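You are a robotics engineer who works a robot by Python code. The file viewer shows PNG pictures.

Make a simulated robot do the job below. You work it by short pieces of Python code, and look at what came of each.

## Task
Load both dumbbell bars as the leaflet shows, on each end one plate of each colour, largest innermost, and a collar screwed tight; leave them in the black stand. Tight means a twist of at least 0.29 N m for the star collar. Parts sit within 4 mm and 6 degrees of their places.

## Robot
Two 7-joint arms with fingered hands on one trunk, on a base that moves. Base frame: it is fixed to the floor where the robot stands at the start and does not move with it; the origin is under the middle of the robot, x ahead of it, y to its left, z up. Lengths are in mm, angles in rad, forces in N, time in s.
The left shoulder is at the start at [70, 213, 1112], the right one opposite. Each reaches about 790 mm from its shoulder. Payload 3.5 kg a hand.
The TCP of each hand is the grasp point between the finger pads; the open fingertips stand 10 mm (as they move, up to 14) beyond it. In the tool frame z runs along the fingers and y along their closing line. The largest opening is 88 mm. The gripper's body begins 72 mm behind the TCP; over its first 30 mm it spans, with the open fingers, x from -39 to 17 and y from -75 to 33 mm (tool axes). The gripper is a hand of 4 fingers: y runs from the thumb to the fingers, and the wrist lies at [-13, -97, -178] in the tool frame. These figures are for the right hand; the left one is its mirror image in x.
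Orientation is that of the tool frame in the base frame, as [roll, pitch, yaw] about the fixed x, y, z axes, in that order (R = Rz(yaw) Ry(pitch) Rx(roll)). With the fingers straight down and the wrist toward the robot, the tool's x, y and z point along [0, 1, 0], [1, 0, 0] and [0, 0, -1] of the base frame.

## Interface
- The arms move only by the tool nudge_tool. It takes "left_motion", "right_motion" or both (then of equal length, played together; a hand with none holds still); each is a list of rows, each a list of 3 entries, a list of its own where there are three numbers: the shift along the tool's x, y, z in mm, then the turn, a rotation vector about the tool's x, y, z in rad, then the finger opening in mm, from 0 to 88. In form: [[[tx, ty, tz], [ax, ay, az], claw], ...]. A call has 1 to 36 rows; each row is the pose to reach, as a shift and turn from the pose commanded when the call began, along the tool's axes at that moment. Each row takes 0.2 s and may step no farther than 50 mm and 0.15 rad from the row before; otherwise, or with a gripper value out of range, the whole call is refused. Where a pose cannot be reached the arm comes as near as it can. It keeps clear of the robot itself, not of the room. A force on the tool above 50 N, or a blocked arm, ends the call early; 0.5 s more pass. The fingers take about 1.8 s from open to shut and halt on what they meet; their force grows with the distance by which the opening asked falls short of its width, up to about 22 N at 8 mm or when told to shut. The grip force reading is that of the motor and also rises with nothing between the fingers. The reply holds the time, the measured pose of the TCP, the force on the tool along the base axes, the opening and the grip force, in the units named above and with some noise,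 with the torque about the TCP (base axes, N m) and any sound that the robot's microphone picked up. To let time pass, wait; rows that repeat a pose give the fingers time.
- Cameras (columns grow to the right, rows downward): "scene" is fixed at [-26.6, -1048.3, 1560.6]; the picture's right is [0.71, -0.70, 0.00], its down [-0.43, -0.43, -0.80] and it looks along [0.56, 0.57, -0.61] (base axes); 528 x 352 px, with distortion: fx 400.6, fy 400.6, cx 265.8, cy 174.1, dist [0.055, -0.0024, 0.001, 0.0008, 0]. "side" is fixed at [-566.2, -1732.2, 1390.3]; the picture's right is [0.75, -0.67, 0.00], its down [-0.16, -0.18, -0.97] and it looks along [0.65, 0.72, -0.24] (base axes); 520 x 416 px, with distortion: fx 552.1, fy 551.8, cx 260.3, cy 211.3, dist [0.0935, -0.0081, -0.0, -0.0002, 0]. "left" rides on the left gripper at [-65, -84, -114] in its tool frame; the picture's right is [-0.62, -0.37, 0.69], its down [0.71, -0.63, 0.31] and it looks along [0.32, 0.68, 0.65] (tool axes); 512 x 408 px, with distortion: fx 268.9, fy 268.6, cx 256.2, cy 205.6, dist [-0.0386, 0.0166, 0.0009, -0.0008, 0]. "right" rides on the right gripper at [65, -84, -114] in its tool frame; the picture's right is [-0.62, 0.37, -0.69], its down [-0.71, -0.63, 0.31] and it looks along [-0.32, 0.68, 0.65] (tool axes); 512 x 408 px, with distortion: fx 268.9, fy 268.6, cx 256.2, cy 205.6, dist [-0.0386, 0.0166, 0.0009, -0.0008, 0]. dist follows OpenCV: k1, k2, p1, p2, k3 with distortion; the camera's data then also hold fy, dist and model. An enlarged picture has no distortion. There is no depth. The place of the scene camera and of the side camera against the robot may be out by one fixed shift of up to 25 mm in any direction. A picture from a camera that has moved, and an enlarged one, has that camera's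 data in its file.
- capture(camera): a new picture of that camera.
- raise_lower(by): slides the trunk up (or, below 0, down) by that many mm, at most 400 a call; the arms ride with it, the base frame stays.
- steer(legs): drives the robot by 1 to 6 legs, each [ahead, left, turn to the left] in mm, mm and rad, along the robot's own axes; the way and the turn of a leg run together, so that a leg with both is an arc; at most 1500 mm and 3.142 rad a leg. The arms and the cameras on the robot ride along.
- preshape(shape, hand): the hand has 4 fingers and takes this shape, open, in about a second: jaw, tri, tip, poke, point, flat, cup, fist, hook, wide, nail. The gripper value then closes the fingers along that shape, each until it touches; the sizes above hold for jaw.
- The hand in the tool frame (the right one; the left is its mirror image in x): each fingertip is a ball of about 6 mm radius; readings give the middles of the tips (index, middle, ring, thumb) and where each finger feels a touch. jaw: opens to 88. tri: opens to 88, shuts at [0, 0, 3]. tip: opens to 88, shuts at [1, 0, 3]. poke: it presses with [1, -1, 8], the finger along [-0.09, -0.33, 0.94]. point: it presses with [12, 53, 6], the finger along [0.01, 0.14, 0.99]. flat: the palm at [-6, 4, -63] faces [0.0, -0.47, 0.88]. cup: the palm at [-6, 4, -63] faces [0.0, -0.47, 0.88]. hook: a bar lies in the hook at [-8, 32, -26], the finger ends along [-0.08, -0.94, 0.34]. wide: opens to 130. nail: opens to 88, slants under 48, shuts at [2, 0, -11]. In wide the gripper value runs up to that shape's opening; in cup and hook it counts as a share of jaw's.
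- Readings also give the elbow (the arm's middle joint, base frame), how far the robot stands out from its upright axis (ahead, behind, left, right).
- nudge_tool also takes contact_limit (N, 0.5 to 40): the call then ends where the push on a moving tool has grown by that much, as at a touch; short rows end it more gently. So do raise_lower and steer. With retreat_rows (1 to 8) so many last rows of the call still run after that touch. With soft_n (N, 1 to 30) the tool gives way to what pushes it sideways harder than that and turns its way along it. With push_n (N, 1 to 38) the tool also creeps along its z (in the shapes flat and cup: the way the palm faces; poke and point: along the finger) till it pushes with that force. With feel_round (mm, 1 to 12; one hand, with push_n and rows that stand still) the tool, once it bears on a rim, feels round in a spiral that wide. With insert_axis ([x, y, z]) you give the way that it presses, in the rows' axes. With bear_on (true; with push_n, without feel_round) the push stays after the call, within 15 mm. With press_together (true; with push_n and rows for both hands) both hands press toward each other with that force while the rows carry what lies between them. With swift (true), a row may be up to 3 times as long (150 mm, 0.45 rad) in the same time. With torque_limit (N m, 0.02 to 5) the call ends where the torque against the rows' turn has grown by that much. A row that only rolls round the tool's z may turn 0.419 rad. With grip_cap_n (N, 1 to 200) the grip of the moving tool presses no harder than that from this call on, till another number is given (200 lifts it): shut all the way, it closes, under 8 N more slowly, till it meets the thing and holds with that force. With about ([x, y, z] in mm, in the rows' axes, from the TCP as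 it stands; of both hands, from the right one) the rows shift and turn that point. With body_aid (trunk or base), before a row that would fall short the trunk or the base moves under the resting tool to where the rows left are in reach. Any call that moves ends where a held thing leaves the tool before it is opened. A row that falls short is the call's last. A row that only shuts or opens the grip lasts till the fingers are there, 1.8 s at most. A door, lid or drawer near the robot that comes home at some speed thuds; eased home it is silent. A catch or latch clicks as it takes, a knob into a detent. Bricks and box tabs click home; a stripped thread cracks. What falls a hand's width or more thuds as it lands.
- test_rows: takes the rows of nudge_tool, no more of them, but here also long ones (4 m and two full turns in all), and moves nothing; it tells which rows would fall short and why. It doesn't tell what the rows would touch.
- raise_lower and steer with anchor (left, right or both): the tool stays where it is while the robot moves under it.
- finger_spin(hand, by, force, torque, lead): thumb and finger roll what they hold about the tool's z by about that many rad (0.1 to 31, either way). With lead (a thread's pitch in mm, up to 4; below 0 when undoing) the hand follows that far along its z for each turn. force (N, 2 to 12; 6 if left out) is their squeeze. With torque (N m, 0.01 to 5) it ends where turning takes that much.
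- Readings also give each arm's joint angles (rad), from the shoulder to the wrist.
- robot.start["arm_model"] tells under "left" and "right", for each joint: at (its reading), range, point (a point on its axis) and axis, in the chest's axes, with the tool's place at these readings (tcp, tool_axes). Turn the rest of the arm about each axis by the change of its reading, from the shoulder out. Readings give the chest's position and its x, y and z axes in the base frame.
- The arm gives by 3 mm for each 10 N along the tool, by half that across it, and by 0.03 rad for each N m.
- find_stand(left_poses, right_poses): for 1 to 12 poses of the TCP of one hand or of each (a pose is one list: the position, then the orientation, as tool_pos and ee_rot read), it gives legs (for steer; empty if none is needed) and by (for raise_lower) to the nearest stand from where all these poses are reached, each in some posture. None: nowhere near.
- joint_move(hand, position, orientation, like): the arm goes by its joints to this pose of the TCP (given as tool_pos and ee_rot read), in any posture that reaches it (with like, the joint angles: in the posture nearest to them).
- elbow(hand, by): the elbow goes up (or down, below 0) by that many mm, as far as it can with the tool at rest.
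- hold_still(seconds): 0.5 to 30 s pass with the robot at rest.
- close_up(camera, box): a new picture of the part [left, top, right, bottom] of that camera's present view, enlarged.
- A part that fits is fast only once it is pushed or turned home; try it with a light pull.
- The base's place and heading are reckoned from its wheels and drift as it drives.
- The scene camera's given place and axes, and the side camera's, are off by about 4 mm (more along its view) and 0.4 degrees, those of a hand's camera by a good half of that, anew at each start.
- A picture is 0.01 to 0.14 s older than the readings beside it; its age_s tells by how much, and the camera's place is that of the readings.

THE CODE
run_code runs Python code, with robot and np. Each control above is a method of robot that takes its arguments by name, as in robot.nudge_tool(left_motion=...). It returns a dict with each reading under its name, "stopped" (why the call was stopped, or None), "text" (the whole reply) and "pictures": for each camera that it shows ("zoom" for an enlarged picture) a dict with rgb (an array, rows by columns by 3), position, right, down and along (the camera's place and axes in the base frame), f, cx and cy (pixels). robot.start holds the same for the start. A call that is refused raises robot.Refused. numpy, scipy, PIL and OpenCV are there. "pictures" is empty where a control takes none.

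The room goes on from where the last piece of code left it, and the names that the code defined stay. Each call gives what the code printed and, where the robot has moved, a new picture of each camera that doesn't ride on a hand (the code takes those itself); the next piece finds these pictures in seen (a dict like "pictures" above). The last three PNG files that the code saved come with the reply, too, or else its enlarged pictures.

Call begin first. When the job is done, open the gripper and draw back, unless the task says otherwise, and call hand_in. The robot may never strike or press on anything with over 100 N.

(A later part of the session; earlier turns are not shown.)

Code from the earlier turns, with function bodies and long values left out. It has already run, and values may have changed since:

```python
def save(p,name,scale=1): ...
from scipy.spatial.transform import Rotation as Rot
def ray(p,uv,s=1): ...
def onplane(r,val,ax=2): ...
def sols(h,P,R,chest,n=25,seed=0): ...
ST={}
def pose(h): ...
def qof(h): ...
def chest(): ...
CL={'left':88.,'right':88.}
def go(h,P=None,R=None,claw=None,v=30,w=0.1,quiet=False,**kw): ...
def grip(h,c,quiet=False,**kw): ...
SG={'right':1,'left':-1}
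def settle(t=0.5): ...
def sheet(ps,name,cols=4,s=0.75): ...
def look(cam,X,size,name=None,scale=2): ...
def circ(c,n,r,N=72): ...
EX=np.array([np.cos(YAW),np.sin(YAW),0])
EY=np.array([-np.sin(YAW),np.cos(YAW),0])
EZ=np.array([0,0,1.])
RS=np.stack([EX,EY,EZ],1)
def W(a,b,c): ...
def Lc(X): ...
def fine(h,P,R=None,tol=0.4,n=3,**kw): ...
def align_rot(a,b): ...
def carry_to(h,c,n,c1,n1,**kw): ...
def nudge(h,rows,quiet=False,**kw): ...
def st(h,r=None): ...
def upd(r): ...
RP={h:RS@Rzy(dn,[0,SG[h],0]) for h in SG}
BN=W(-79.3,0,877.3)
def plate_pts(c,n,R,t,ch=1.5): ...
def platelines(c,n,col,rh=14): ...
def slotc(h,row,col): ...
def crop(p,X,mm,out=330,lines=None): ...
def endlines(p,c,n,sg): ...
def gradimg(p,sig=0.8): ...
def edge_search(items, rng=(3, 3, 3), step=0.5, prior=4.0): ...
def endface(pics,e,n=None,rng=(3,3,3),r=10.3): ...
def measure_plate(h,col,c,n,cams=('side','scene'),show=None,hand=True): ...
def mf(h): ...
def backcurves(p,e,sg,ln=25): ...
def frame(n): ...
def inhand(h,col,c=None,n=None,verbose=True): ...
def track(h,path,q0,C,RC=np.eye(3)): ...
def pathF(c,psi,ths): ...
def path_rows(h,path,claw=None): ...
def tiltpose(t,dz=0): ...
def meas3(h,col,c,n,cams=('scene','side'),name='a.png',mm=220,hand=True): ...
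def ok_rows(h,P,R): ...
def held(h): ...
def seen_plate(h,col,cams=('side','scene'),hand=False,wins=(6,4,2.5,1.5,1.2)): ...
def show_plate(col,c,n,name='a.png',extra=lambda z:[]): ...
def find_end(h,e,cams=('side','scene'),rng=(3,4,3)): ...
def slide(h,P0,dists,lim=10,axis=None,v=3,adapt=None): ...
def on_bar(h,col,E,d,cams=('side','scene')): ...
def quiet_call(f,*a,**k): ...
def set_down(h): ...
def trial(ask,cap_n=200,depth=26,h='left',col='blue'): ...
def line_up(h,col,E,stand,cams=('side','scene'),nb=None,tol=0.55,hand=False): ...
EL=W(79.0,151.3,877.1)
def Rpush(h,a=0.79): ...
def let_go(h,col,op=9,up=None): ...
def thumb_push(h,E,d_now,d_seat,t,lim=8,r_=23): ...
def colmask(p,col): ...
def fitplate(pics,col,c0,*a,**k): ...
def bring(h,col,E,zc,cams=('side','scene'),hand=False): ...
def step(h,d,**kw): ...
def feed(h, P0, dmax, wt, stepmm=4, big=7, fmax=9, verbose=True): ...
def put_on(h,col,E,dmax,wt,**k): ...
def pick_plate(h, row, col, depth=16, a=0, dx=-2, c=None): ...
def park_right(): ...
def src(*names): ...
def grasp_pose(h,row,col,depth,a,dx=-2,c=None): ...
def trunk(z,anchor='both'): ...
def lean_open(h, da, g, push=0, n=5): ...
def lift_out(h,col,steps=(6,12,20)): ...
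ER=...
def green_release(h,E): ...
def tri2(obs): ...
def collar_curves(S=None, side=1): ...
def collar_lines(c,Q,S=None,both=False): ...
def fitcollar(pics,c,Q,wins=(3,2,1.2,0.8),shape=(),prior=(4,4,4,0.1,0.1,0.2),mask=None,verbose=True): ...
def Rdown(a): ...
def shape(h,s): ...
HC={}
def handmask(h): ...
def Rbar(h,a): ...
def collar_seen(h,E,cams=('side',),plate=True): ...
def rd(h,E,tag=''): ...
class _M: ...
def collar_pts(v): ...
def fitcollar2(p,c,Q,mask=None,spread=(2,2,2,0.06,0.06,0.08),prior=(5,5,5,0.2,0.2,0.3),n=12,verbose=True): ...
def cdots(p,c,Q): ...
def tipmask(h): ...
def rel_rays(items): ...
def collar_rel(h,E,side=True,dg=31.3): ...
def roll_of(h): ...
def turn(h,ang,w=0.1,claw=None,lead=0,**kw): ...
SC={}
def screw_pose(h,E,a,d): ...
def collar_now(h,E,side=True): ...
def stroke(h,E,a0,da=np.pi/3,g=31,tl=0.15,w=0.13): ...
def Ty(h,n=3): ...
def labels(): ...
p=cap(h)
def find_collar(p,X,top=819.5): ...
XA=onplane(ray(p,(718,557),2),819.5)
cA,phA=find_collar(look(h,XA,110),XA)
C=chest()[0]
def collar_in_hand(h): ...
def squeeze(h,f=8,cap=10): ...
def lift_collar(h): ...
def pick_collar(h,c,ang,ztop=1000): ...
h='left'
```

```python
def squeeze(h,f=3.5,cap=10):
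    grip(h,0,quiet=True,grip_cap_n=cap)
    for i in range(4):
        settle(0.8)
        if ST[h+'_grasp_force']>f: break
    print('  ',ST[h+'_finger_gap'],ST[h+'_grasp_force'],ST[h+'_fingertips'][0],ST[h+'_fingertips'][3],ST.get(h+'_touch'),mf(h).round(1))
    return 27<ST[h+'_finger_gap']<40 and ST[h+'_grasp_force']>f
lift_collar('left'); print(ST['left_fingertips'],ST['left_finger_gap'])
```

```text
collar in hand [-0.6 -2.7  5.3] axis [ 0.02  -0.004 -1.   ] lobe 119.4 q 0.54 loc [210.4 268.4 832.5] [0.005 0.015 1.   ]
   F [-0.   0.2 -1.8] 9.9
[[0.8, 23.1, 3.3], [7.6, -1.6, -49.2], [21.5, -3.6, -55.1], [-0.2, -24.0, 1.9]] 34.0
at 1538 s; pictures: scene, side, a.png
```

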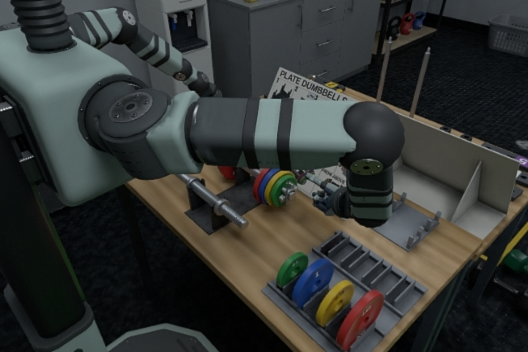

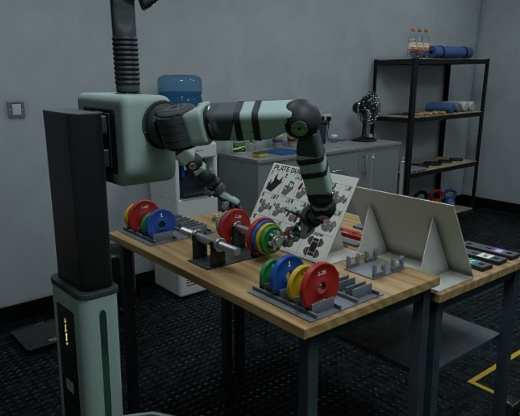

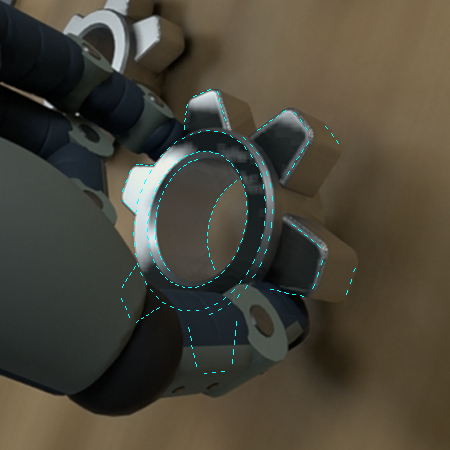

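```python
h='left'
go(h,[*pose(h)[0][:2],985],v=15,quiet=True); go(h,W(90,230,990),v=15,quiet=True); settle(); print(qof(h))
R=Rbar(h,0.7)
if ok_rows(h,W(75,215,985),R):
    go(h,W(75,215,985),R,v=15,w=0.07,quiet=True); settle(); print(qof(h),Lc(ST[h+'_elbow']).round(0)); collar_in_hand(h)
    R=Rbar(h,-0.6); tg=EL+EY*32-R@HC[h][0]
    if ok_rows(h,tg+EZ*30,R):
        go(h,tg+EZ*30,R,v=10,w=0.08,quiet=True); settle()
        r=go(h,tg,R,v=6,contact_limit=5,quiet=True); settle(); st(h); print(qof(h),Lc(ST[h+'_elbow']).round(0))
        c,Q=collar_rel(h,EL,side=False)
        sheet(collar_rel.pics+[crop(look(cam,c,150),c,140,500) for cam in ('side','scene')],'a.png',3,1)
```

```text
[ 2.255  0.883  0.408  2.023  0.271  0.115 -1.19 ]
[ 1.634  1.211  0.768  1.698 -0.11  -0.567  0.319] [-210.  469. 1245.]
   collar in hand [-1.4 -2.9  4.6] axis [ 0.005  0.002 -1.   ] lobe 119.4 q 0.49 loc [ 72.4 210.1 988.2] [0.001 1.    0.001]
l P [ 589.7 -163.9  875.5] loc [ 76.6 190.6 875.5] z [-0.004 -1.     0.002] y [-0.565  0.    -0.825] F [ 0.2 -0.2 -1.5] T [0.   0.03 0.01] gap 35.0 g 9.5 
[ 1.326  0.592  0.808  0.853  0.305 -1.4    1.143] [ -84.  351. 1172.]
   hand [-6.3 32.  -0.5] axis [-0.023  1.     0.003] q 0.49 in hand [ 0.5 -2.8  3.5]
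at 1561 s; pictures: scene, side, a.png
```

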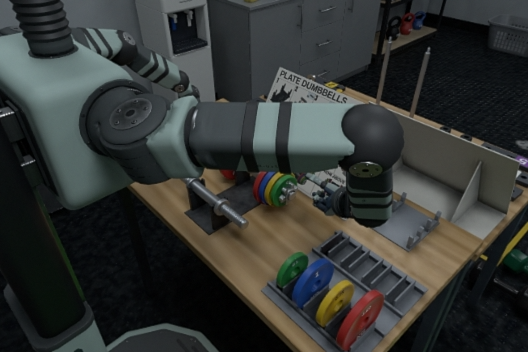

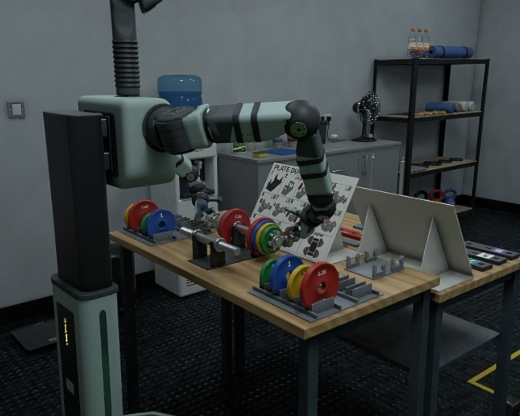

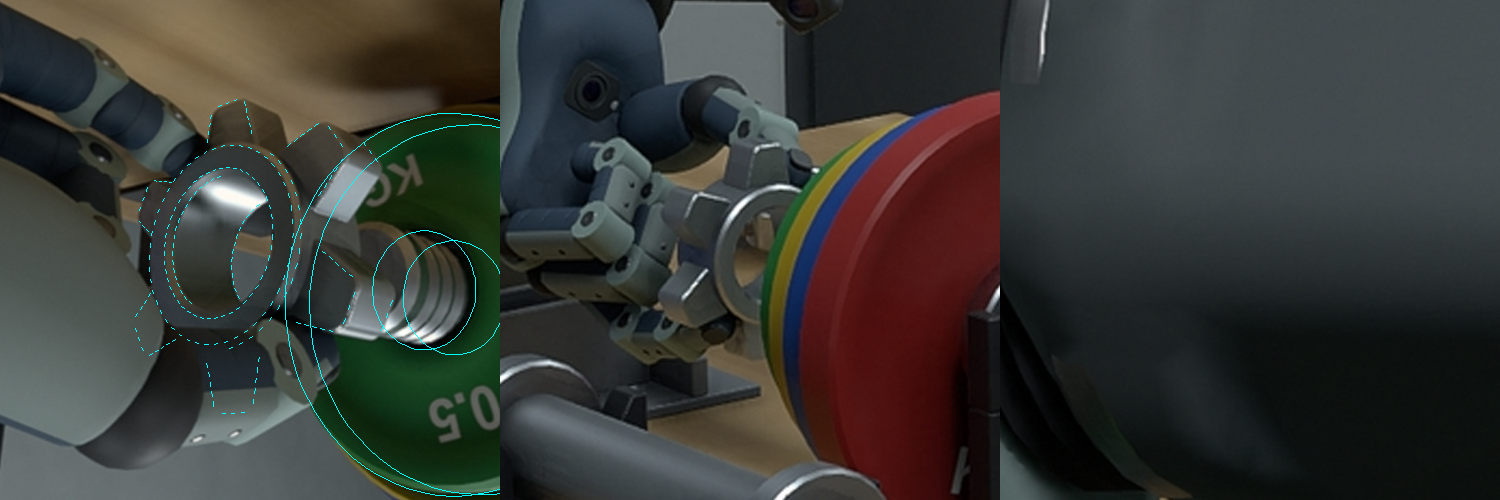

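```python
h='left'
def collar_line_up(h,E,side=False,stand=13.5,n=4,tol=0.6):
    for i in range(n):
        c,Q=collar_rel(h,E,side); e=c-(E-SG[h]*EY*stand); el=RS.T@e
        if np.hypot(el[0],el[2])<tol+0.1*i and abs(el[1])<2: return True
        go(h,pose(h)[0]-e,v=4,contact_limit=4,quiet=True); settle()
    return False
print(collar_line_up(h,EL)); rd(h,EL)
r=nudge(h,[[[0,0,0],[0,0,0],0.0]]*10,True,push_n=4); settle(); rd(h,EL,'push'); c,Q=collar_rel(h,EL,side=False); sheet(collar_rel.pics+[crop(look('side',c,150),c,140,500)],'a.png',2,1.3)
```

```text
hand [-6.4 31.9 -0.5] axis [-0.022  1.     0.   ] q 0.49 in hand [ 0.6 -2.7  3.6] 
   hand [ 0.9 14.   0.4] axis [-0.032  0.999  0.005] q 0.47 in hand [-2.8 -4.   1.6] 
   hand [ 0.9 13.9  0.6] axis [-0.035  0.999 -0.012] q 0.47 in hand [-1. -5.  1.] 
   hand [ 0.  13.7  0.4] axis [-0.038  0.999 -0.004] q 0.47 in hand [-2.1 -4.1 -0.4] 
True
    pin [ 3.  13.6  1.1] F [-0.1  0.2 -1.9] T [ 0.02 -0.01  0.  ] gap 34.8 tips [-0.4, 23.8, 2.8] [0.1, -23.0, 2.4]
   push pin [ 3.9 11.2  2.3] F [ 1.5  3.5 -0.3] T [ 0.02  0.03 -0.01] gap 35.2 tips [0.4, 23.0, 3.0] [0.5, -24.3, 2.8]
   hand [ 0.2 10.2  0.2] axis [-0.01   1.     0.003] q 0.49 in hand [-1.3 -1.5  0.7]
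at 1568 s; pictures: scene, side, a.png
```

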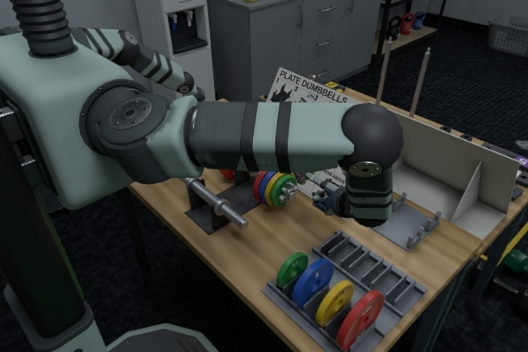

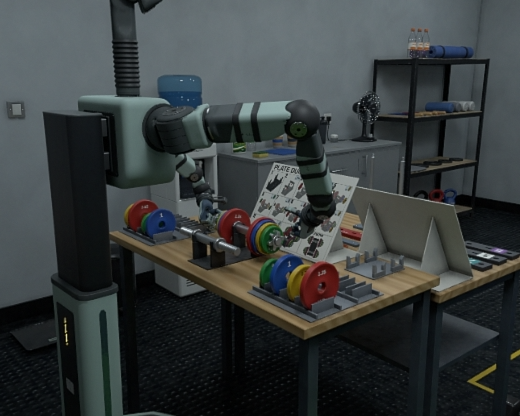

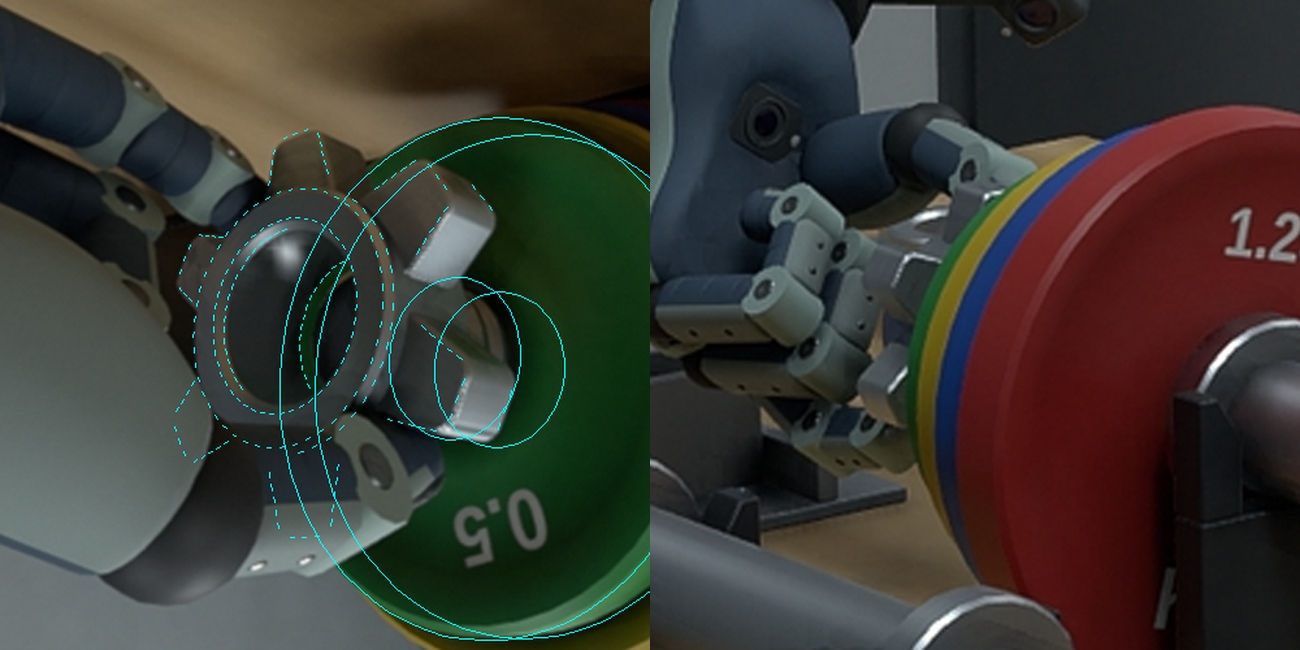

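```python
h='left'; ABH={'right':[0,-3.2,0],'left':[0,-1.2,0]}
def turn(h,ang,w=0.1,claw=None,lead=0,**kw):
    n=int(np.ceil(abs(ang)/w)); c=float(CL[h] if claw is None else claw)
    return nudge(h,[[[0,0,lead*k/n],[0,0,ang*k/n],c] for k in range(1,n+1)],True,about=ABH[h],**kw)
def screw_pose(h,E,a,d):
    R=Rbar(h,a); o=SC[h]['o']; return E+EX*o[0]+EZ*o[2]+EY*(SG[h]*(d-1.5)+o[1])-R@np.array([ABH[h][0],ABH[h][1],2.7]),R
def rd(h,E,tag=''):
    P,R=pose(h); e=RS.T@(P+R@np.array([*ABH[h][:2],2.7])-E); T_=RS.T@np.array(ST[h+'_wrist_torque'])
    print('  ',tag,'pin',e.round(1),'F',mf(h).round(1),'T',T_.round(2),'gap',ST[h+'_finger_gap'],'tips',ST[h+'_fingertips'][0],ST[h+'_fingertips'][3]); return e
def start_thread(h,E,total=1.4,n=4,side=False):
    es=[]
    for i in range(n):
        r=turn(h,total/n,w=0.07,push_n=4,torque_limit=0.25); settle(); es.append(rd(h,E,'a %.2f'%roll_of(h)))
        if r['stopped']: return False
    held_=False
    for i in range(5):
        step(h,-SG[h]*EY*1.5); settle(); rd(h,E,'pull')
        if mf(h)[1]*SG[h]>2: held_=True; break
    c,Q=collar_rel(h,E,side); sheet(collar_rel.pics,'a.png',2,1.3); start_thread.e=np.mean(es,0); start_thread.d=(c-E)@EY*SG[h]; return held_
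print(start_thread(h,EL),start_thread.e,start_thread.d)
```

```text
a -0.26 pin [ 2.3 11.   0.6] F [1.4 3.7 0.9] T [0.02 0.05 0.  ] gap 35.3 tips [0.4, 23.0, 3.0] [-0.4, -23.6, 2.4]
   a 0.10 pin [ 2.8  9.8 -0.8] F [1.7 3.6 0.1] T [0.02 0.06 0.01] gap 35.7 tips [0.4, 23.0, 3.0] [-0.5, -24.1, 1.9]
   a 0.45 pin [ 2.7  9.5 -0.7] F [ 1.3  3.2 -0.4] T [ 0.05  0.08 -0.01] gap 35.8 tips [0.4, 23.0, 3.0] [-0.6, -23.9, 1.8]
   a 0.80 pin [ 0.9 10.3 -0.6] F [-0.5  3.7 -0.4] T [-0.04  0.04 -0.06] gap 35.2 tips [0.4, 23.0, 3.0] [-0.6, -23.9, 1.8]
   pull pin [ 1.  10.6 -0.4] F [-0.7  2.  -0.6] T [-0.04  0.04 -0.03] gap 34.7 tips [0.4, 23.0, 3.0] [-0.6, -23.9, 1.8]
   pull pin [ 1.7 10.5  0.2] F [-2.  -1.5 -1.4] T [-0.02  0.04  0.01] gap 34.6 tips [0.4, 23.0, 3.0] [-0.6, -23.9, 1.8]
   pull pin [ 1.9 10.6  0.3] F [-2.1 -1.8 -1.9] T [-0.    0.06 -0.02] gap 34.5 tips [0.4, 23.0, 3.0] [1.2, -23.4, 2.2]
   pull pin [ 1.6 11.   0.5] F [-1.1 -4.5 -1.9] T [0.01 0.06 0.  ] gap 33.9 tips [0.4, 23.0, 3.0] [1.2, -23.4, 2.2]
   hand [-0.9 10.9  1.6] axis [ 0.003  1.    -0.027] q 0.46 in hand [-2.2 -4.1  0.9] 
True [ 2.175 10.147 -0.374] -10.912201133038192
at 1580 s; pictures: scene, side, a.png
```

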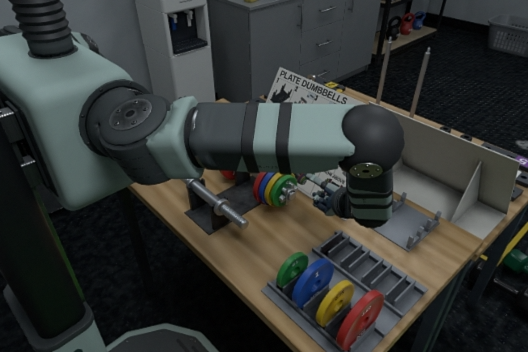

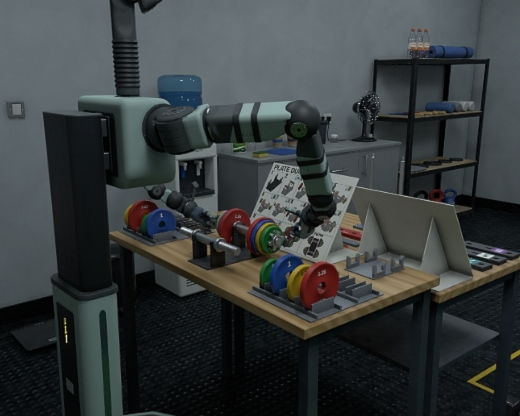

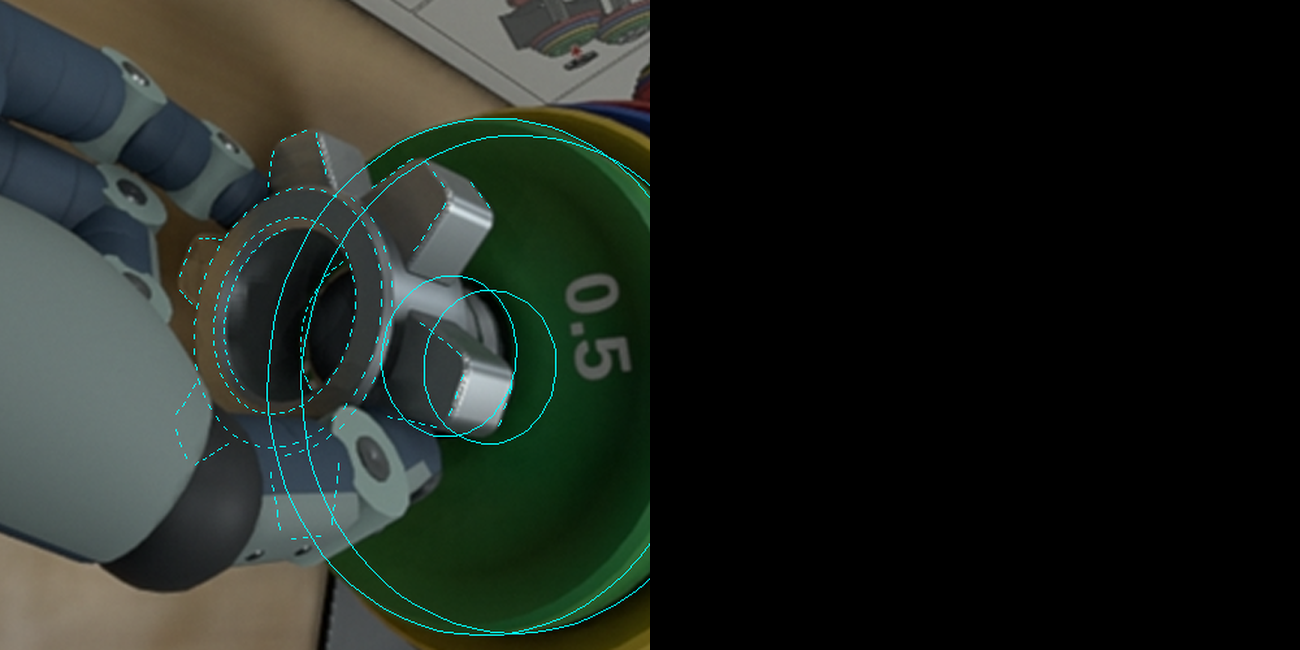

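```python
h='left'
step(h,SG[h]*EY*2.5); settle(); print(mf(h))
SC[h]=dict(o=np.array([2.8,0.5,-0.1]),d=-8.6,p=6.0,n=1.4)
r=stroke(h,EL,0.8-np.pi/3,da=0.9)
for i in range(6):
    if r['stopped']: break
    r=stroke(h,EL,-0.41)
collar_now(h,EL,side=False); sheet(collar_rel.pics,'a.png',1,1.3)
```

```text
[-1.023 -2.129 -2.05 ]
   stroke a 0.65 d -7.7 g 4 gap 36 F0 [-1.9 -0.7 -0.3] F [ 0.6 -0.4 -0.4] Ty -0.06 touch [1, 0, 0, 1] tips x 0.0 0.0 None
   stroke a 0.64 d -6.7 g 5 gap 34 F0 [-1.9 -0.2  0.1] F [-2.3  0.9 -0. ] Ty 0.01 touch [1, 0, 0, 1] tips x 0.5 0.8 None
   stroke a 0.64 d -5.7 g 4 gap 36 F0 [ 0.  -0.2  0.3] F [ 0.4  0.4 -0.1] Ty -0.04 touch [1, 0, 0, 1] tips x 0.4 1.0 None
   stroke a 0.64 d -4.7 g 4 gap 38 F0 [-0.1 -0.5  0.6] F [ 1.4 -1.5 -0.3] Ty -0.00 touch [1, 0, 0, 1] tips x -0.4 0.1 None
   stroke a 0.63 d -3.7 g 4 gap 37 F0 [-0.1  0.3  0. ] F [-1.  -1.2  0.1] Ty 0.02 touch [1, 0, 0, 1] tips x -0.3 0.4 None
   stroke a 0.64 d -2.7 g 10 gap 35 F0 [-0.1 -1.6  0.7] F [-0.4  1.2  1.7] Ty -0.02 touch [1, 0, 0, 1] tips x 0.6 -1.4 None
   stroke a 0.63 d -1.7 g 4 gap 37 F0 [ 0.8  0.2 -0.2] F [-0.7  1.4  0. ] Ty -0.01 touch [1, 0, 0, 1] tips x 0.5 1.0 None
   hand [-0.1  2.7  0.2] axis [-0.018  1.    -0.006] q 0.45 in hand [ 0.7 -3.6  2.1] 
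   d -2.7 (reckoned -1.7) turned 8.57 lobe off 0.6
at 1645 s; pictures: scene, side, a.png
```

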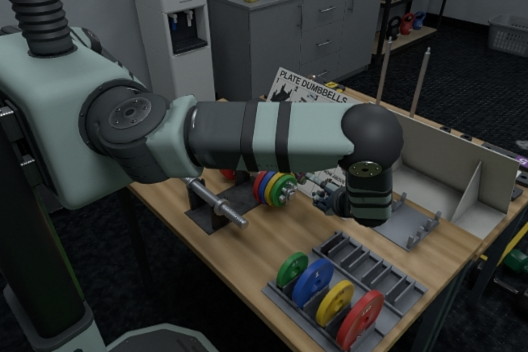

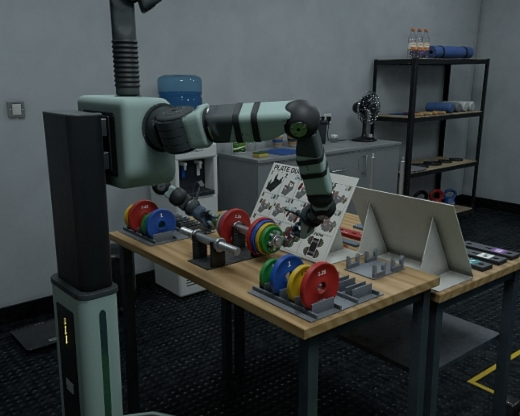

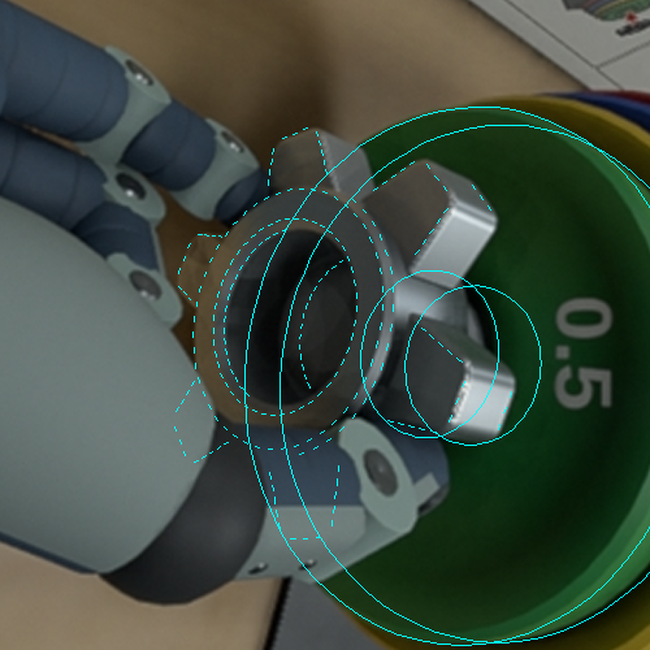

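```python
h='left'; SC[h]['d']=-2.2
for i in range(20):
    r=stroke(h,EL,-0.41,w=0.13 if SC[h]['d']<12 else 0.07)
    if r['stopped']: print(r['stopped']); break
    if SC[h]['d']>16: break
collar_now(h,EL,side=False); sheet(collar_rel.pics,'a.png',1,1.3)
```

```text
stroke a 0.64 d -1.2 g 4 gap 37 F0 [ 1.9 -0.6  0.1] F [ 1.1 -0.1  1.2] Ty -0.06 touch [1, 0, 0, 1] tips x -1.7 0.0 None
   stroke a 0.64 d -0.2 g 5 gap 37 F0 [-0.4 -1.  -0.2] F [-0.6 -1.  -2.1] Ty -0.01 touch [1, 0, 0, 1] tips x 1.1 0.7 None
   stroke a 0.64 d 0.8 g 4 gap 36 F0 [-0.9 -0.4  0.3] F [-1.5 -1.9 -0.1] Ty -0.04 touch [1, 0, 0, 1] tips x -0.5 0.2 None
   stroke a 0.64 d 1.8 g 5 gap 36 F0 [ 0.  -0.3 -0.2] F [ 0.3 -1.8 -0.3] Ty -0.00 touch [1, 0, 0, 1] tips x -0.5 0.6 None
   stroke a 0.64 d 2.8 g 5 gap 35 F0 [-0.3  0.7  2.1] F [-0.9 -1.7  1. ] Ty -0.07 touch [1, 0, 0, 1] tips x 0.0 -0.1 None
   stroke a 0.63 d 3.8 g 5 gap 35 F0 [-1.  -0.2  0.2] F [ 0.7 -0.5 -0. ] Ty -0.04 touch [1, 0, 0, 1] tips x 0.1 0.0 None
   stroke a 0.64 d 4.8 g 5 gap 35 F0 [-1.1 -0.2  0.3] F [ 0.7 -1.1 -0.1] Ty -0.03 touch [1, 0, 0, 1] tips x 0.0 -0.3 None
   stroke a 0.63 d 5.8 g 4 gap 37 F0 [ 0.2 -0.3  0.1] F [-1.8 -2.  -0. ] Ty -0.07 touch [1, 0, 0, 1] tips x 0.2 0.6 None
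   stroke a 0.64 d 6.8 g 5 gap 36 F0 [ 0.3 -0.4 -0.2] F [0.8 2.2 0. ] Ty -0.06 touch [1, 0, 0, 1] tips x -0.4 0.1 None
   stroke a 0.63 d 7.8 g 4 gap 37 F0 [ 0.  -0.6  0.1] F [-0.2 -0.6  0.6] Ty -0.07 touch [1, 0, 0, 1] tips x 0.1 0.4 None
   stroke a 0.63 d 8.8 g 5 gap 37 F0 [ 0.  -0.6  1.8] F [-0.4 -0.6  1.6] Ty -0.07 touch [1, 0, 0, 1] tips x -1.6 0.3 None
   stroke a 0.64 d 9.8 g 5 gap 37 F0 [-0.2 -0.6 -0.4] F [ 0.7 -1.   0.1] Ty -0.07 touch [1, 0, 0, 1] tips x 0.0 -0.4 None
   stroke a 0.64 d 10.8 g 5 gap 34 F0 [-0.7 -0.4  0.2] F [-0.7 -1.7 -0.2] Ty -0.04 touch [1, 0, 0, 1] tips x 0.3 1.3 None
   stroke a 0.64 d 11.8 g 5 gap 35 F0 [ 0.5 -1.   0. ] F [ 3.2 -1.  -0.3] Ty -0.01 touch [1, 0, 0, 1] tips x 0.6 0.2 None
   stroke a 0.64 d 12.8 g 9 gap 34 F0 [ 0.7 -0.3  0.1] F [0.1 1.4 1. ] Ty -0.02 touch [1, 0, 0, 1] tips x -0.2 0.4 None
   stroke a 0.63 d 13.8 g 10 gap 35 F0 [-0.5  0.3  0.2] F [-0.5 -0.6  0. ] Ty -0.10 touch [1, 0, 0, 1] tips x 1.0 0.0 None
l P [ 590.6 -213.4  874.6] loc [ 79.8 141.2 874.6] z [ 0.003 -1.     0.001] y [-0.011 -0.001 -1.   ] F [-3.   0.6 -0.7] T [-0.01  0.15  0.03] gap 32.5 g 8.0 STOP stopped in row 7 (left hand): the torque grew by the amount asked; the commanded pose is n
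   stroke a -0.01 d 14.2 g 10 gap 34 F0 [-1.  -0.9  0.2] F [-2.7 -0.4  0.2] Ty -0.15 touch [1, 0, 0, 1] tips x -0.2 0.3 stopped in row 7 (left hand): the torque grew by t
stopped in row 7 (left hand): the torque grew by the amount asked; the commanded pose is now the measured one
   hand [  0.4 -12.6   0.7] axis [-0.029  1.    -0.004] q 0.40 in hand [-0.8 -4.6  1.2] 
   d 12.6 (reckoned 14.2) turned 25.72 lobe off -2.3
at 1794 s; pictures: scene, side, a.png
```

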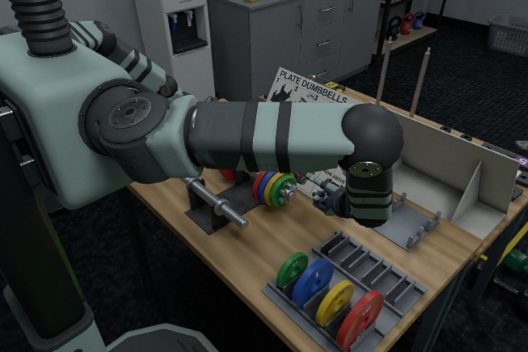

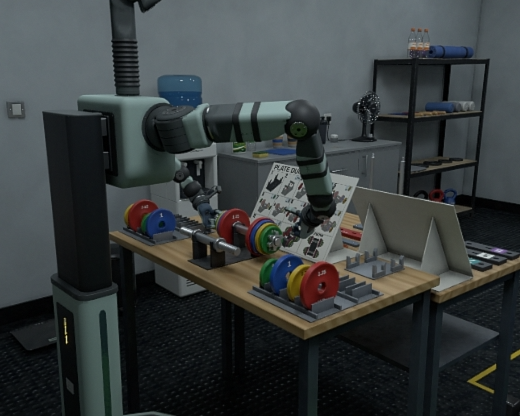

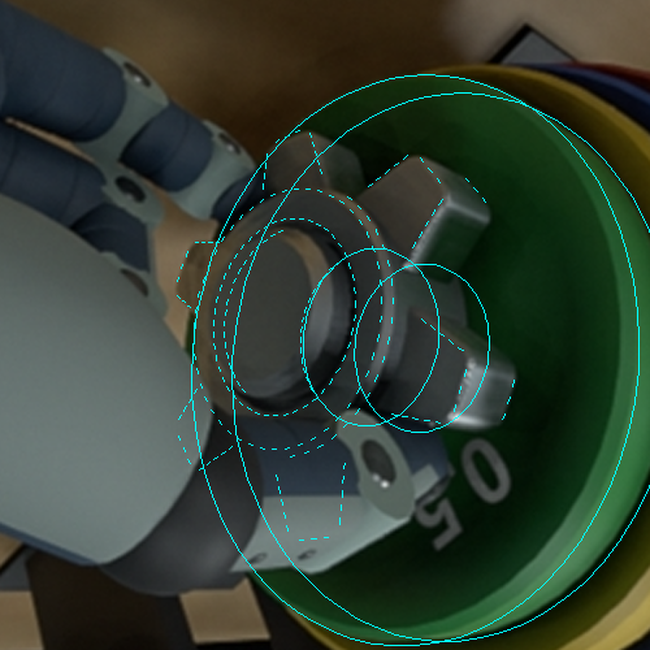

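```python
def collar_phase(h,E,d,cam=None,a_near=0.3):
    cam=h if cam is None else cam; c0=E+SG[h]*EY*d; p=look(cam,c0,120); best=None; mk=handmask(h) if cam==h else None
    for a in np.radians([0,15,30,45]):
        Q=Rbar(h,a)@Rot.from_rotvec([0,0,np.radians(120)]).as_matrix()@np.diag([1,-1,-1.])
        c,Q=fitcollar2(p,c0,Q,mask=mk,spread=(2.5,1,2.5,0.01,0.01,0.12),prior=(6,3,6,0.02,0.02,0.5),verbose=False)
        if best is None or fitcollar2.q>best[0]: best=(fitcollar2.q,c,Q)
    c,Q=fitcollar2(p,best[1],best[2],mask=mk,spread=(1,1,1,0.01,0.01,0.04),prior=(6,3,6,0.02,0.02,0.5),verbose=False)
    l=RS.T@Q[:,0]; a=np.arctan2(l[0],-l[2])+np.pi/6; a+=np.round((a_near-a)/(np.pi/3))*np.pi/3
    print('   collar',(RS.T@(c-E)).round(1),'notch at a %.3f score %.2f'%(a,fitcollar2.q)); collar_phase.pic=crop(p,c,100,450,cdots(p,c,Q)); return a,c
h='right'
a,c=collar_phase(h,ER,15,'side'); p1=collar_phase.pic
SC[h]['d']=14.6; SC[h]['o']=np.array([1.5,0.3,-1.4])
P,R=screw_pose(h,ER,a,-25); go(h,P,R,claw=70,v=10,quiet=True,contact_limit=5); settle()
a,c=collar_phase(h,ER,15); sheet([p1,collar_phase.pic],'a.png',2,1)
```

```text
collar [-0.2 14.6 -0.2] notch at a 0.367 score 0.43
   collar [-0.  13.9 -2.8] notch at a 0.386 score 0.50
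at 1799 s; pictures: scene, side, a.png
```

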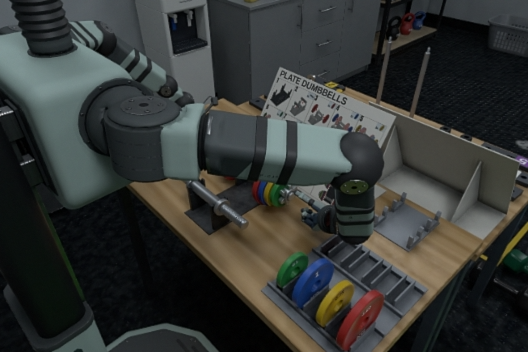

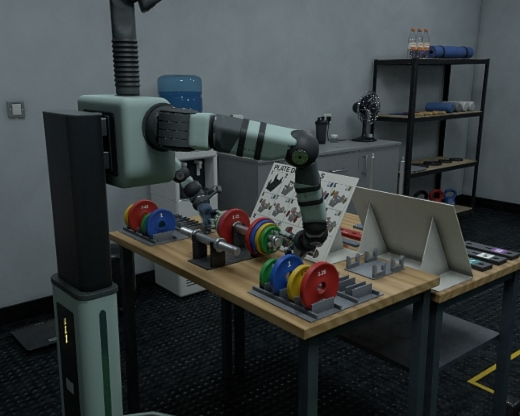

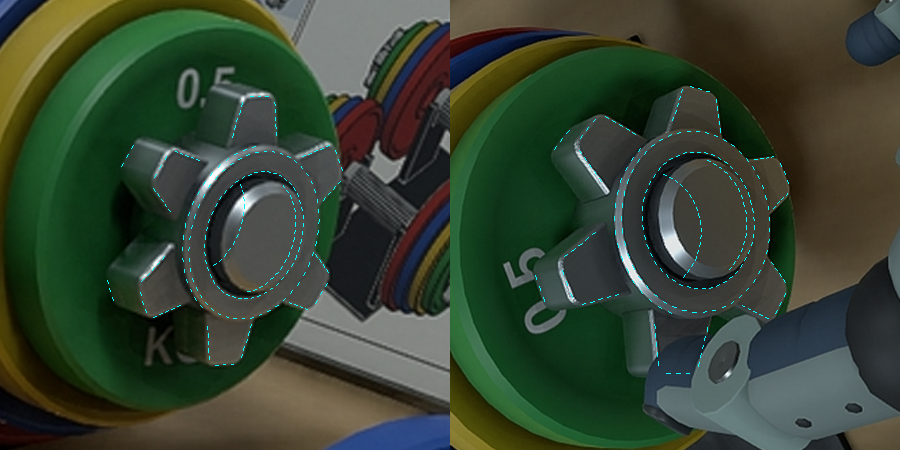

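```python
h='right'; SC[h]['o']=np.array([0.3,0.3,-1.3])
P,R=screw_pose(h,ER,0.375,14.6); r=go(h,P,R,claw=70,v=6,quiet=True,contact_limit=4); settle()
grip(h,0,quiet=True,grip_cap_n=18); grip('left',0,quiet=True,grip_cap_n=18); settle(1.5)
def T2(n=4):
    v=[]
    for i in range(n): settle(); v.append([-SG[h]*np.array(ST[h+'_wrist_torque'])@EY for h in ('right','left')])
    return np.mean(v,0)
def rep():
    t=T2(); print('  a R %.3f L %.3f  T R %.2f L %.2f'%(roll_of('right'),roll_of('left'),*t),'F',mf('right').round(1),mf('left').round(1),'gap',ST['right_finger_gap'],ST['left_finger_gap'],'g',ST['right_grasp_force'],ST['left_grasp_force'],'tips x',[ST[k+'_fingertips'][i][0] for k in ('right','left') for i in (0,3)]); return t
rep()
for i in range(10):
    hh=('right','left')[i%2]; r=turn(hh,0.05,w=0.025); t=rep()
    if r['stopped'] or t.max()>0.45: break
sheet([crop(look('right',ER,120),ER+EY*15,110,450),crop(look('left',EL,120),EL-EY*15,110,450)],'a.png',2,1)
```

```text
a R 0.377 L -0.008  T R 0.13 L -0.02 F [2.  0.1 2.4] [-0.2 -0.6 -0.3] gap 32.4 33.2 g 18.1 8.5 tips x [-0.3, 0.8, -0.1, 0.1]
  a R 0.337 L -0.009  T R 0.17 L -0.00 F [1.7 0.7 3.4] [ 1.5 -0.4 -0. ] gap 31.8 33.3 g 18.4 7.8 tips x [-0.3, -0.1, -0.1, -1.1]
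  a R 0.334 L 0.034  T R 0.19 L 0.19 F [-1.3  0.3  1.6] [-2.   0.2 -0.1] gap 32.6 32.6 g 18.0 18.7 tips x [1.8, 0.4, -2.9, -1.6]
  a R 0.289 L 0.036  T R 0.34 L 0.21 F [ 1.1 -1.4 -0. ] [-3.1  0.7  0.3] gap 31.4 32.1 g 17.8 17.7 tips x [-0.5, 1.3, -2.9, -4.3]
  a R 0.283 L 0.081  T R 0.31 L 0.21 F [ 0.5 -1.4  1.1] [-0.7  1.6  0.2] gap 31.2 32.5 g 17.8 18.3 tips x [-0.7, -0.3, -2.9, -3.0]
  a R 0.239 L 0.080  T R 0.34 L 0.19 F [ 0.8 -0.4  0.1] [0.2 1.1 0.3] gap 31.4 32.5 g 17.8 18.1 tips x [0.3, -0.4, -2.9, -2.9]
  a R 0.242 L 0.134  T R 0.39 L 0.26 F [-0.8  0.9  0.1] [-1.  -1.3  0.3] gap 31.5 32.3 g 18.4 17.8 tips x [0.3, 0.1, -2.9, -3.8]
  a R 0.190 L 0.133  T R 0.43 L 0.27 F [ 1.7  0.1 -0. ] [ 1.4 -0.2  0.3] gap 32.0 31.6 g 18.1 17.9 tips x [0.3, 0.0, -1.5, -3.7]
  a R 0.194 L 0.176  T R 0.48 L 0.31 F [1.1 0.5 0.2] [ 2.4 -0.2  1.1] gap 32.1 30.5 g 17.8 18.3 tips x [0.3, 0.8, 0.2, -1.5]
at 1830 s; pictures: scene, side, a.png
```

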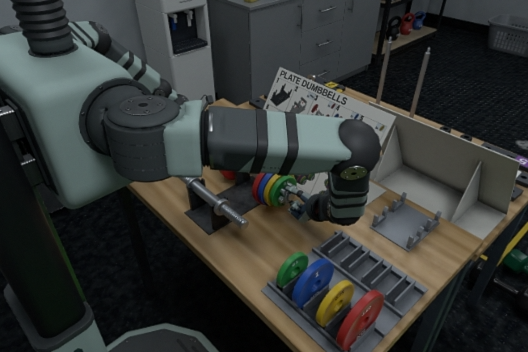

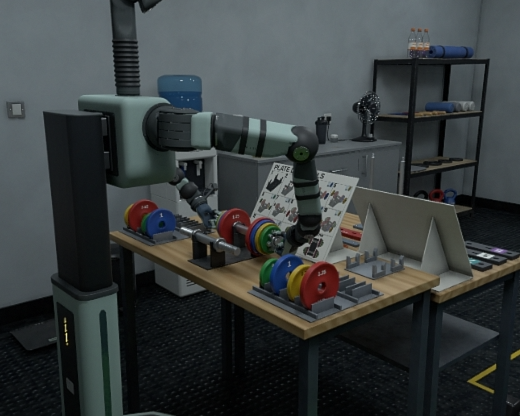

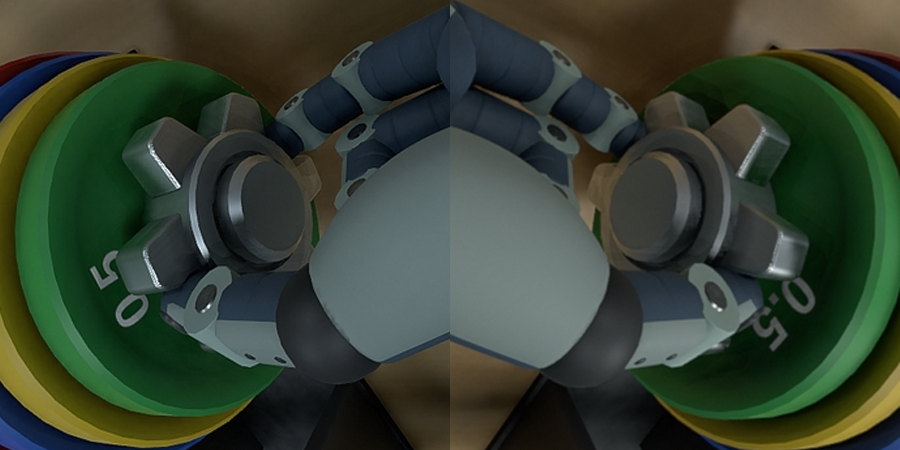

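```python
for i in range(8):
    r=turn('left',0.04,w=0.02); t=rep()
    if r['stopped'] or t.min()>0.48 or t.max()>0.68: break
print(r['text'][-200:])
sheet([crop(look('right',ER,120),ER+EY*15,110,450),crop(look('left',EL,120),EL-EY*15,110,450)],'a.png',2,1)
```

```text
a R 0.193 L 0.220  T R 0.53 L 0.36 F [1.3 0.7 0.3] [ 2.7 -1.7 -0.2] gap 32.1 29.7 g 18.5 18.1 tips x [1.1, -0.2, 0.6, 0.1]
  a R 0.192 L 0.256  T R 0.52 L 0.48 F [ 2.1  0.2 -0.7] [ 2.  -0.2  2.1] gap 32.1 29.7 g 18.6 17.6 tips x [1.1, -0.2, 0.7, 0.3]
y, heading: [116.9, -355.0, -0.011]
stands out: [536.0, 265.0, 495.0, 470.0]
chest position: [120.4, -353.1, 1257.4]
chest axes: [[0.9999, -0.0142, -0.0037], [0.0142, 0.9999, 0.0], [0.0037, 0.0, 1.0]]
at 1836 s; pictures: scene, side, a.png
```

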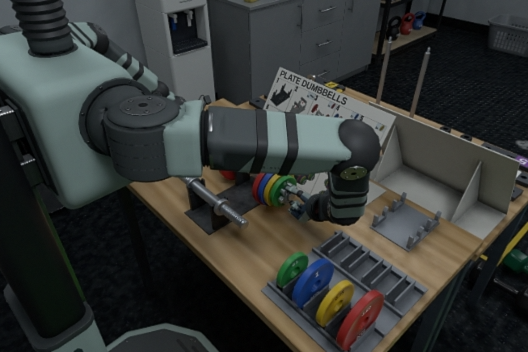

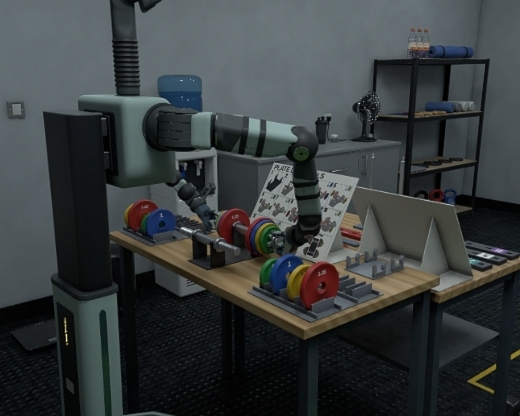

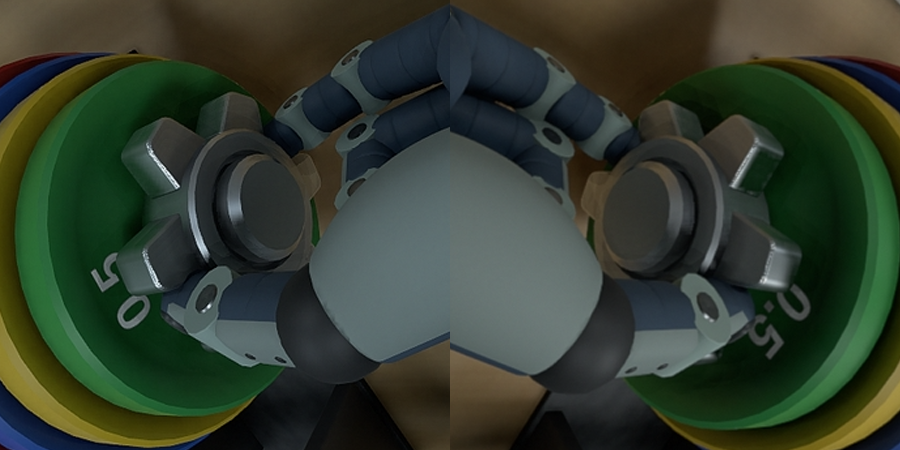

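```python
r=turn('left',0.025,w=0.0125); t=rep()
def both_open(g=70):
    r=upd(robot.nudge_tool(left_motion=[[[0,0,0],[0,0,0],float(g)]]*2,right_motion=[[[0,0,0],[0,0,0],float(g)]]*2,grip_cap_n=200)); CL['left']=CL['right']=g; settle(1); print(r['stopped'],[k for k in r if 'sound' in k])
for h in ('left','right'): turn(h,-0.02,w=0.02)
rep()
both_open(); rep()
for h in ('left','right'):
    go(h,pose(h)[0]-SG[h]*EY*45,v=8,quiet=True,contact_limit=5); settle()
aR,cR=collar_phase('right',ER,15); p1=collar_phase.pic; aL,cL=collar_phase('left',EL,14.5); p2=collar_phase.pic
aS,cS=collar_phase('right',ER,15,'side')
sheet([p1,p2,crop(look('side',W(79,0,877),330),W(79,0,877),330,450)],'a.png',3,1)
```

```text
a R 0.192 L 0.275  T R 0.48 L 0.48 F [ 1.1  0.4 -0.1] [ 0.2 -1.5  0.2] gap 32.1 29.5 g 17.7 18.2 tips x [1.1, -0.2, 0.7, 0.3]
  a R 0.210 L 0.263  T R 0.47 L 0.41 F [ 0.8  0.3 -0.9] [ 1.9 -1.9  2.3] gap 32.1 29.9 g 17.7 18.4 tips x [1.1, -0.2, 0.0, 1.0]
None []
  a R 0.197 L 0.275  T R 0.01 L 0.00 F [ 0.2 -0.1  0. ] [-0.4  0.4  0.1] gap 69.2 68.1 g 0.0 0.0 tips x [0.5, -0.4, -0.4, 0.8]
   collar [ 0.4 15.2 -2. ] notch at a 0.277 score 0.51
   collar [ -0.2 -13.3  -0.3] notch at a 0.234 score 0.47
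   collar [-0.1 15.  -0.2] notch at a 0.272 score 0.43
at 1852 s; pictures: scene, side, a.png
```

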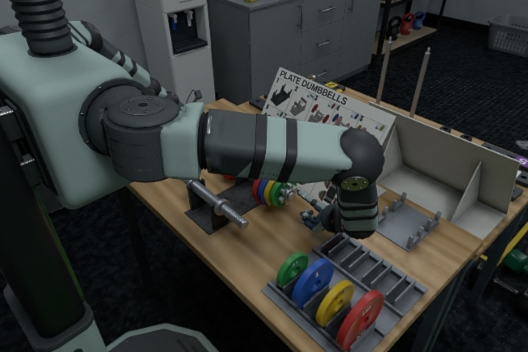

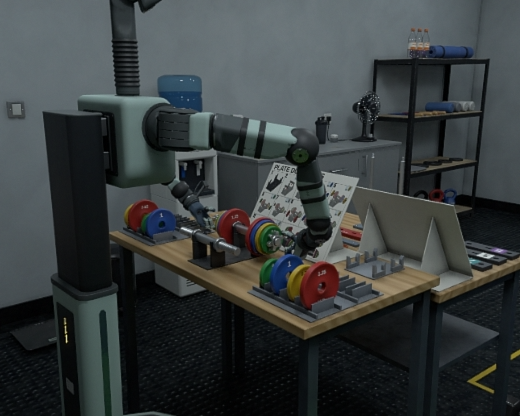

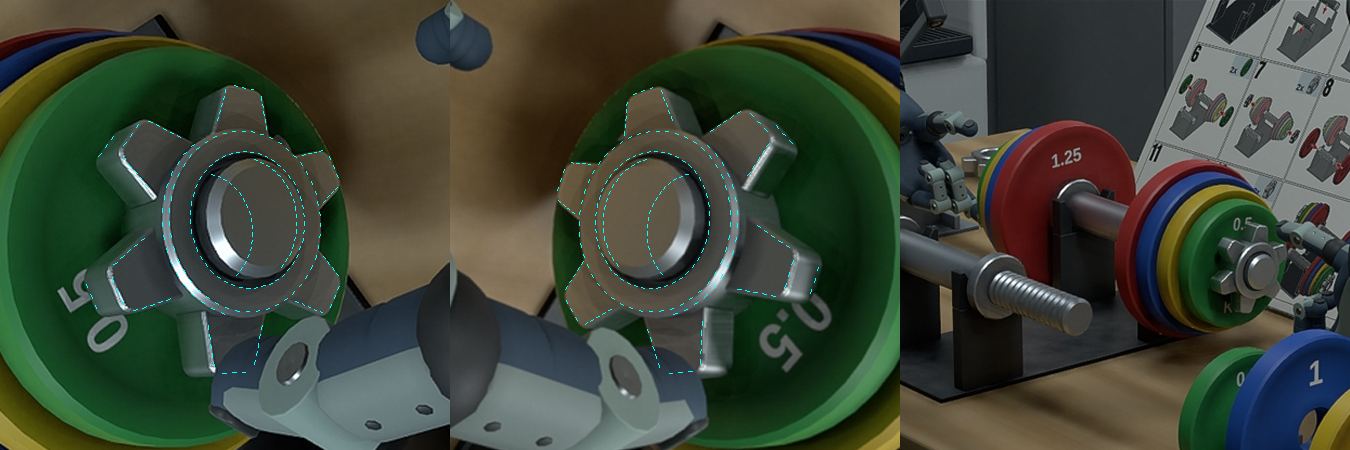

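```python
def to_RP(h,P):
    s=SG[h]; go(h,W(60,-s*225,990),Rbar(h,0.8),v=15,w=0.1,quiet=True)
    go(h,W(40,-s*240,1000),Rdown(s*0.47),v=15,w=0.1,quiet=True); go(h,P,RP[h],quiet=True); settle(); shape(h,'jaw'); grip(h,32,quiet=True,grip_cap_n=200); print(h,qof(h),ST[h+'_elbow'])
to_RP('left',W(10,260,1020)); to_RP('right',np.array([520,-600,1010.])); park_right(); settle()
NR=find_end('right',BN-EY*153.5); p1=find_end.pics
NL=find_end('left',NR+EY*305.4,cams=('side',),rng=(3,0,2)); p2=find_end.pics
zl=look('left',NL,90); El,s=endface([zl],NL,r=10.4,rng=(4,0,4)); print(Lc(El).round(1),s)
zr=look('right',NR,90); Er,s=endface([zr],NR,r=10.4,rng=(4,0,4)); print(Lc(Er).round(1),s)
sheet(p1+p2+[crop(look('scene',NL,60),NL,60,400),crop(zl,NL,60,400,[circ(El,EY,10.4)]),crop(zr,NR,60,400,[circ(Er,EY,10.4)])],'a.png',3,1)
```

```text
left [ 2.323  1.086  0.56   1.894  0.672 -0.689 -2.267] [318.8, 112.0, 1340.5]
right [ 2.416  0.405 -0.284  1.969 -0.586 -0.571 -1.73 ] [379.5, -692.1, 1438.4]
   end [ -79.2 -153.7  877.1] score 0.58
   end [-80.5 151.7 876.1] score 0.77
[-82.  151.7 872.2] 0.36613258545995253
[ -77.3 -153.7  879.8] 0.48753742428854174
at 1883 s; pictures: scene, side, a.png
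```

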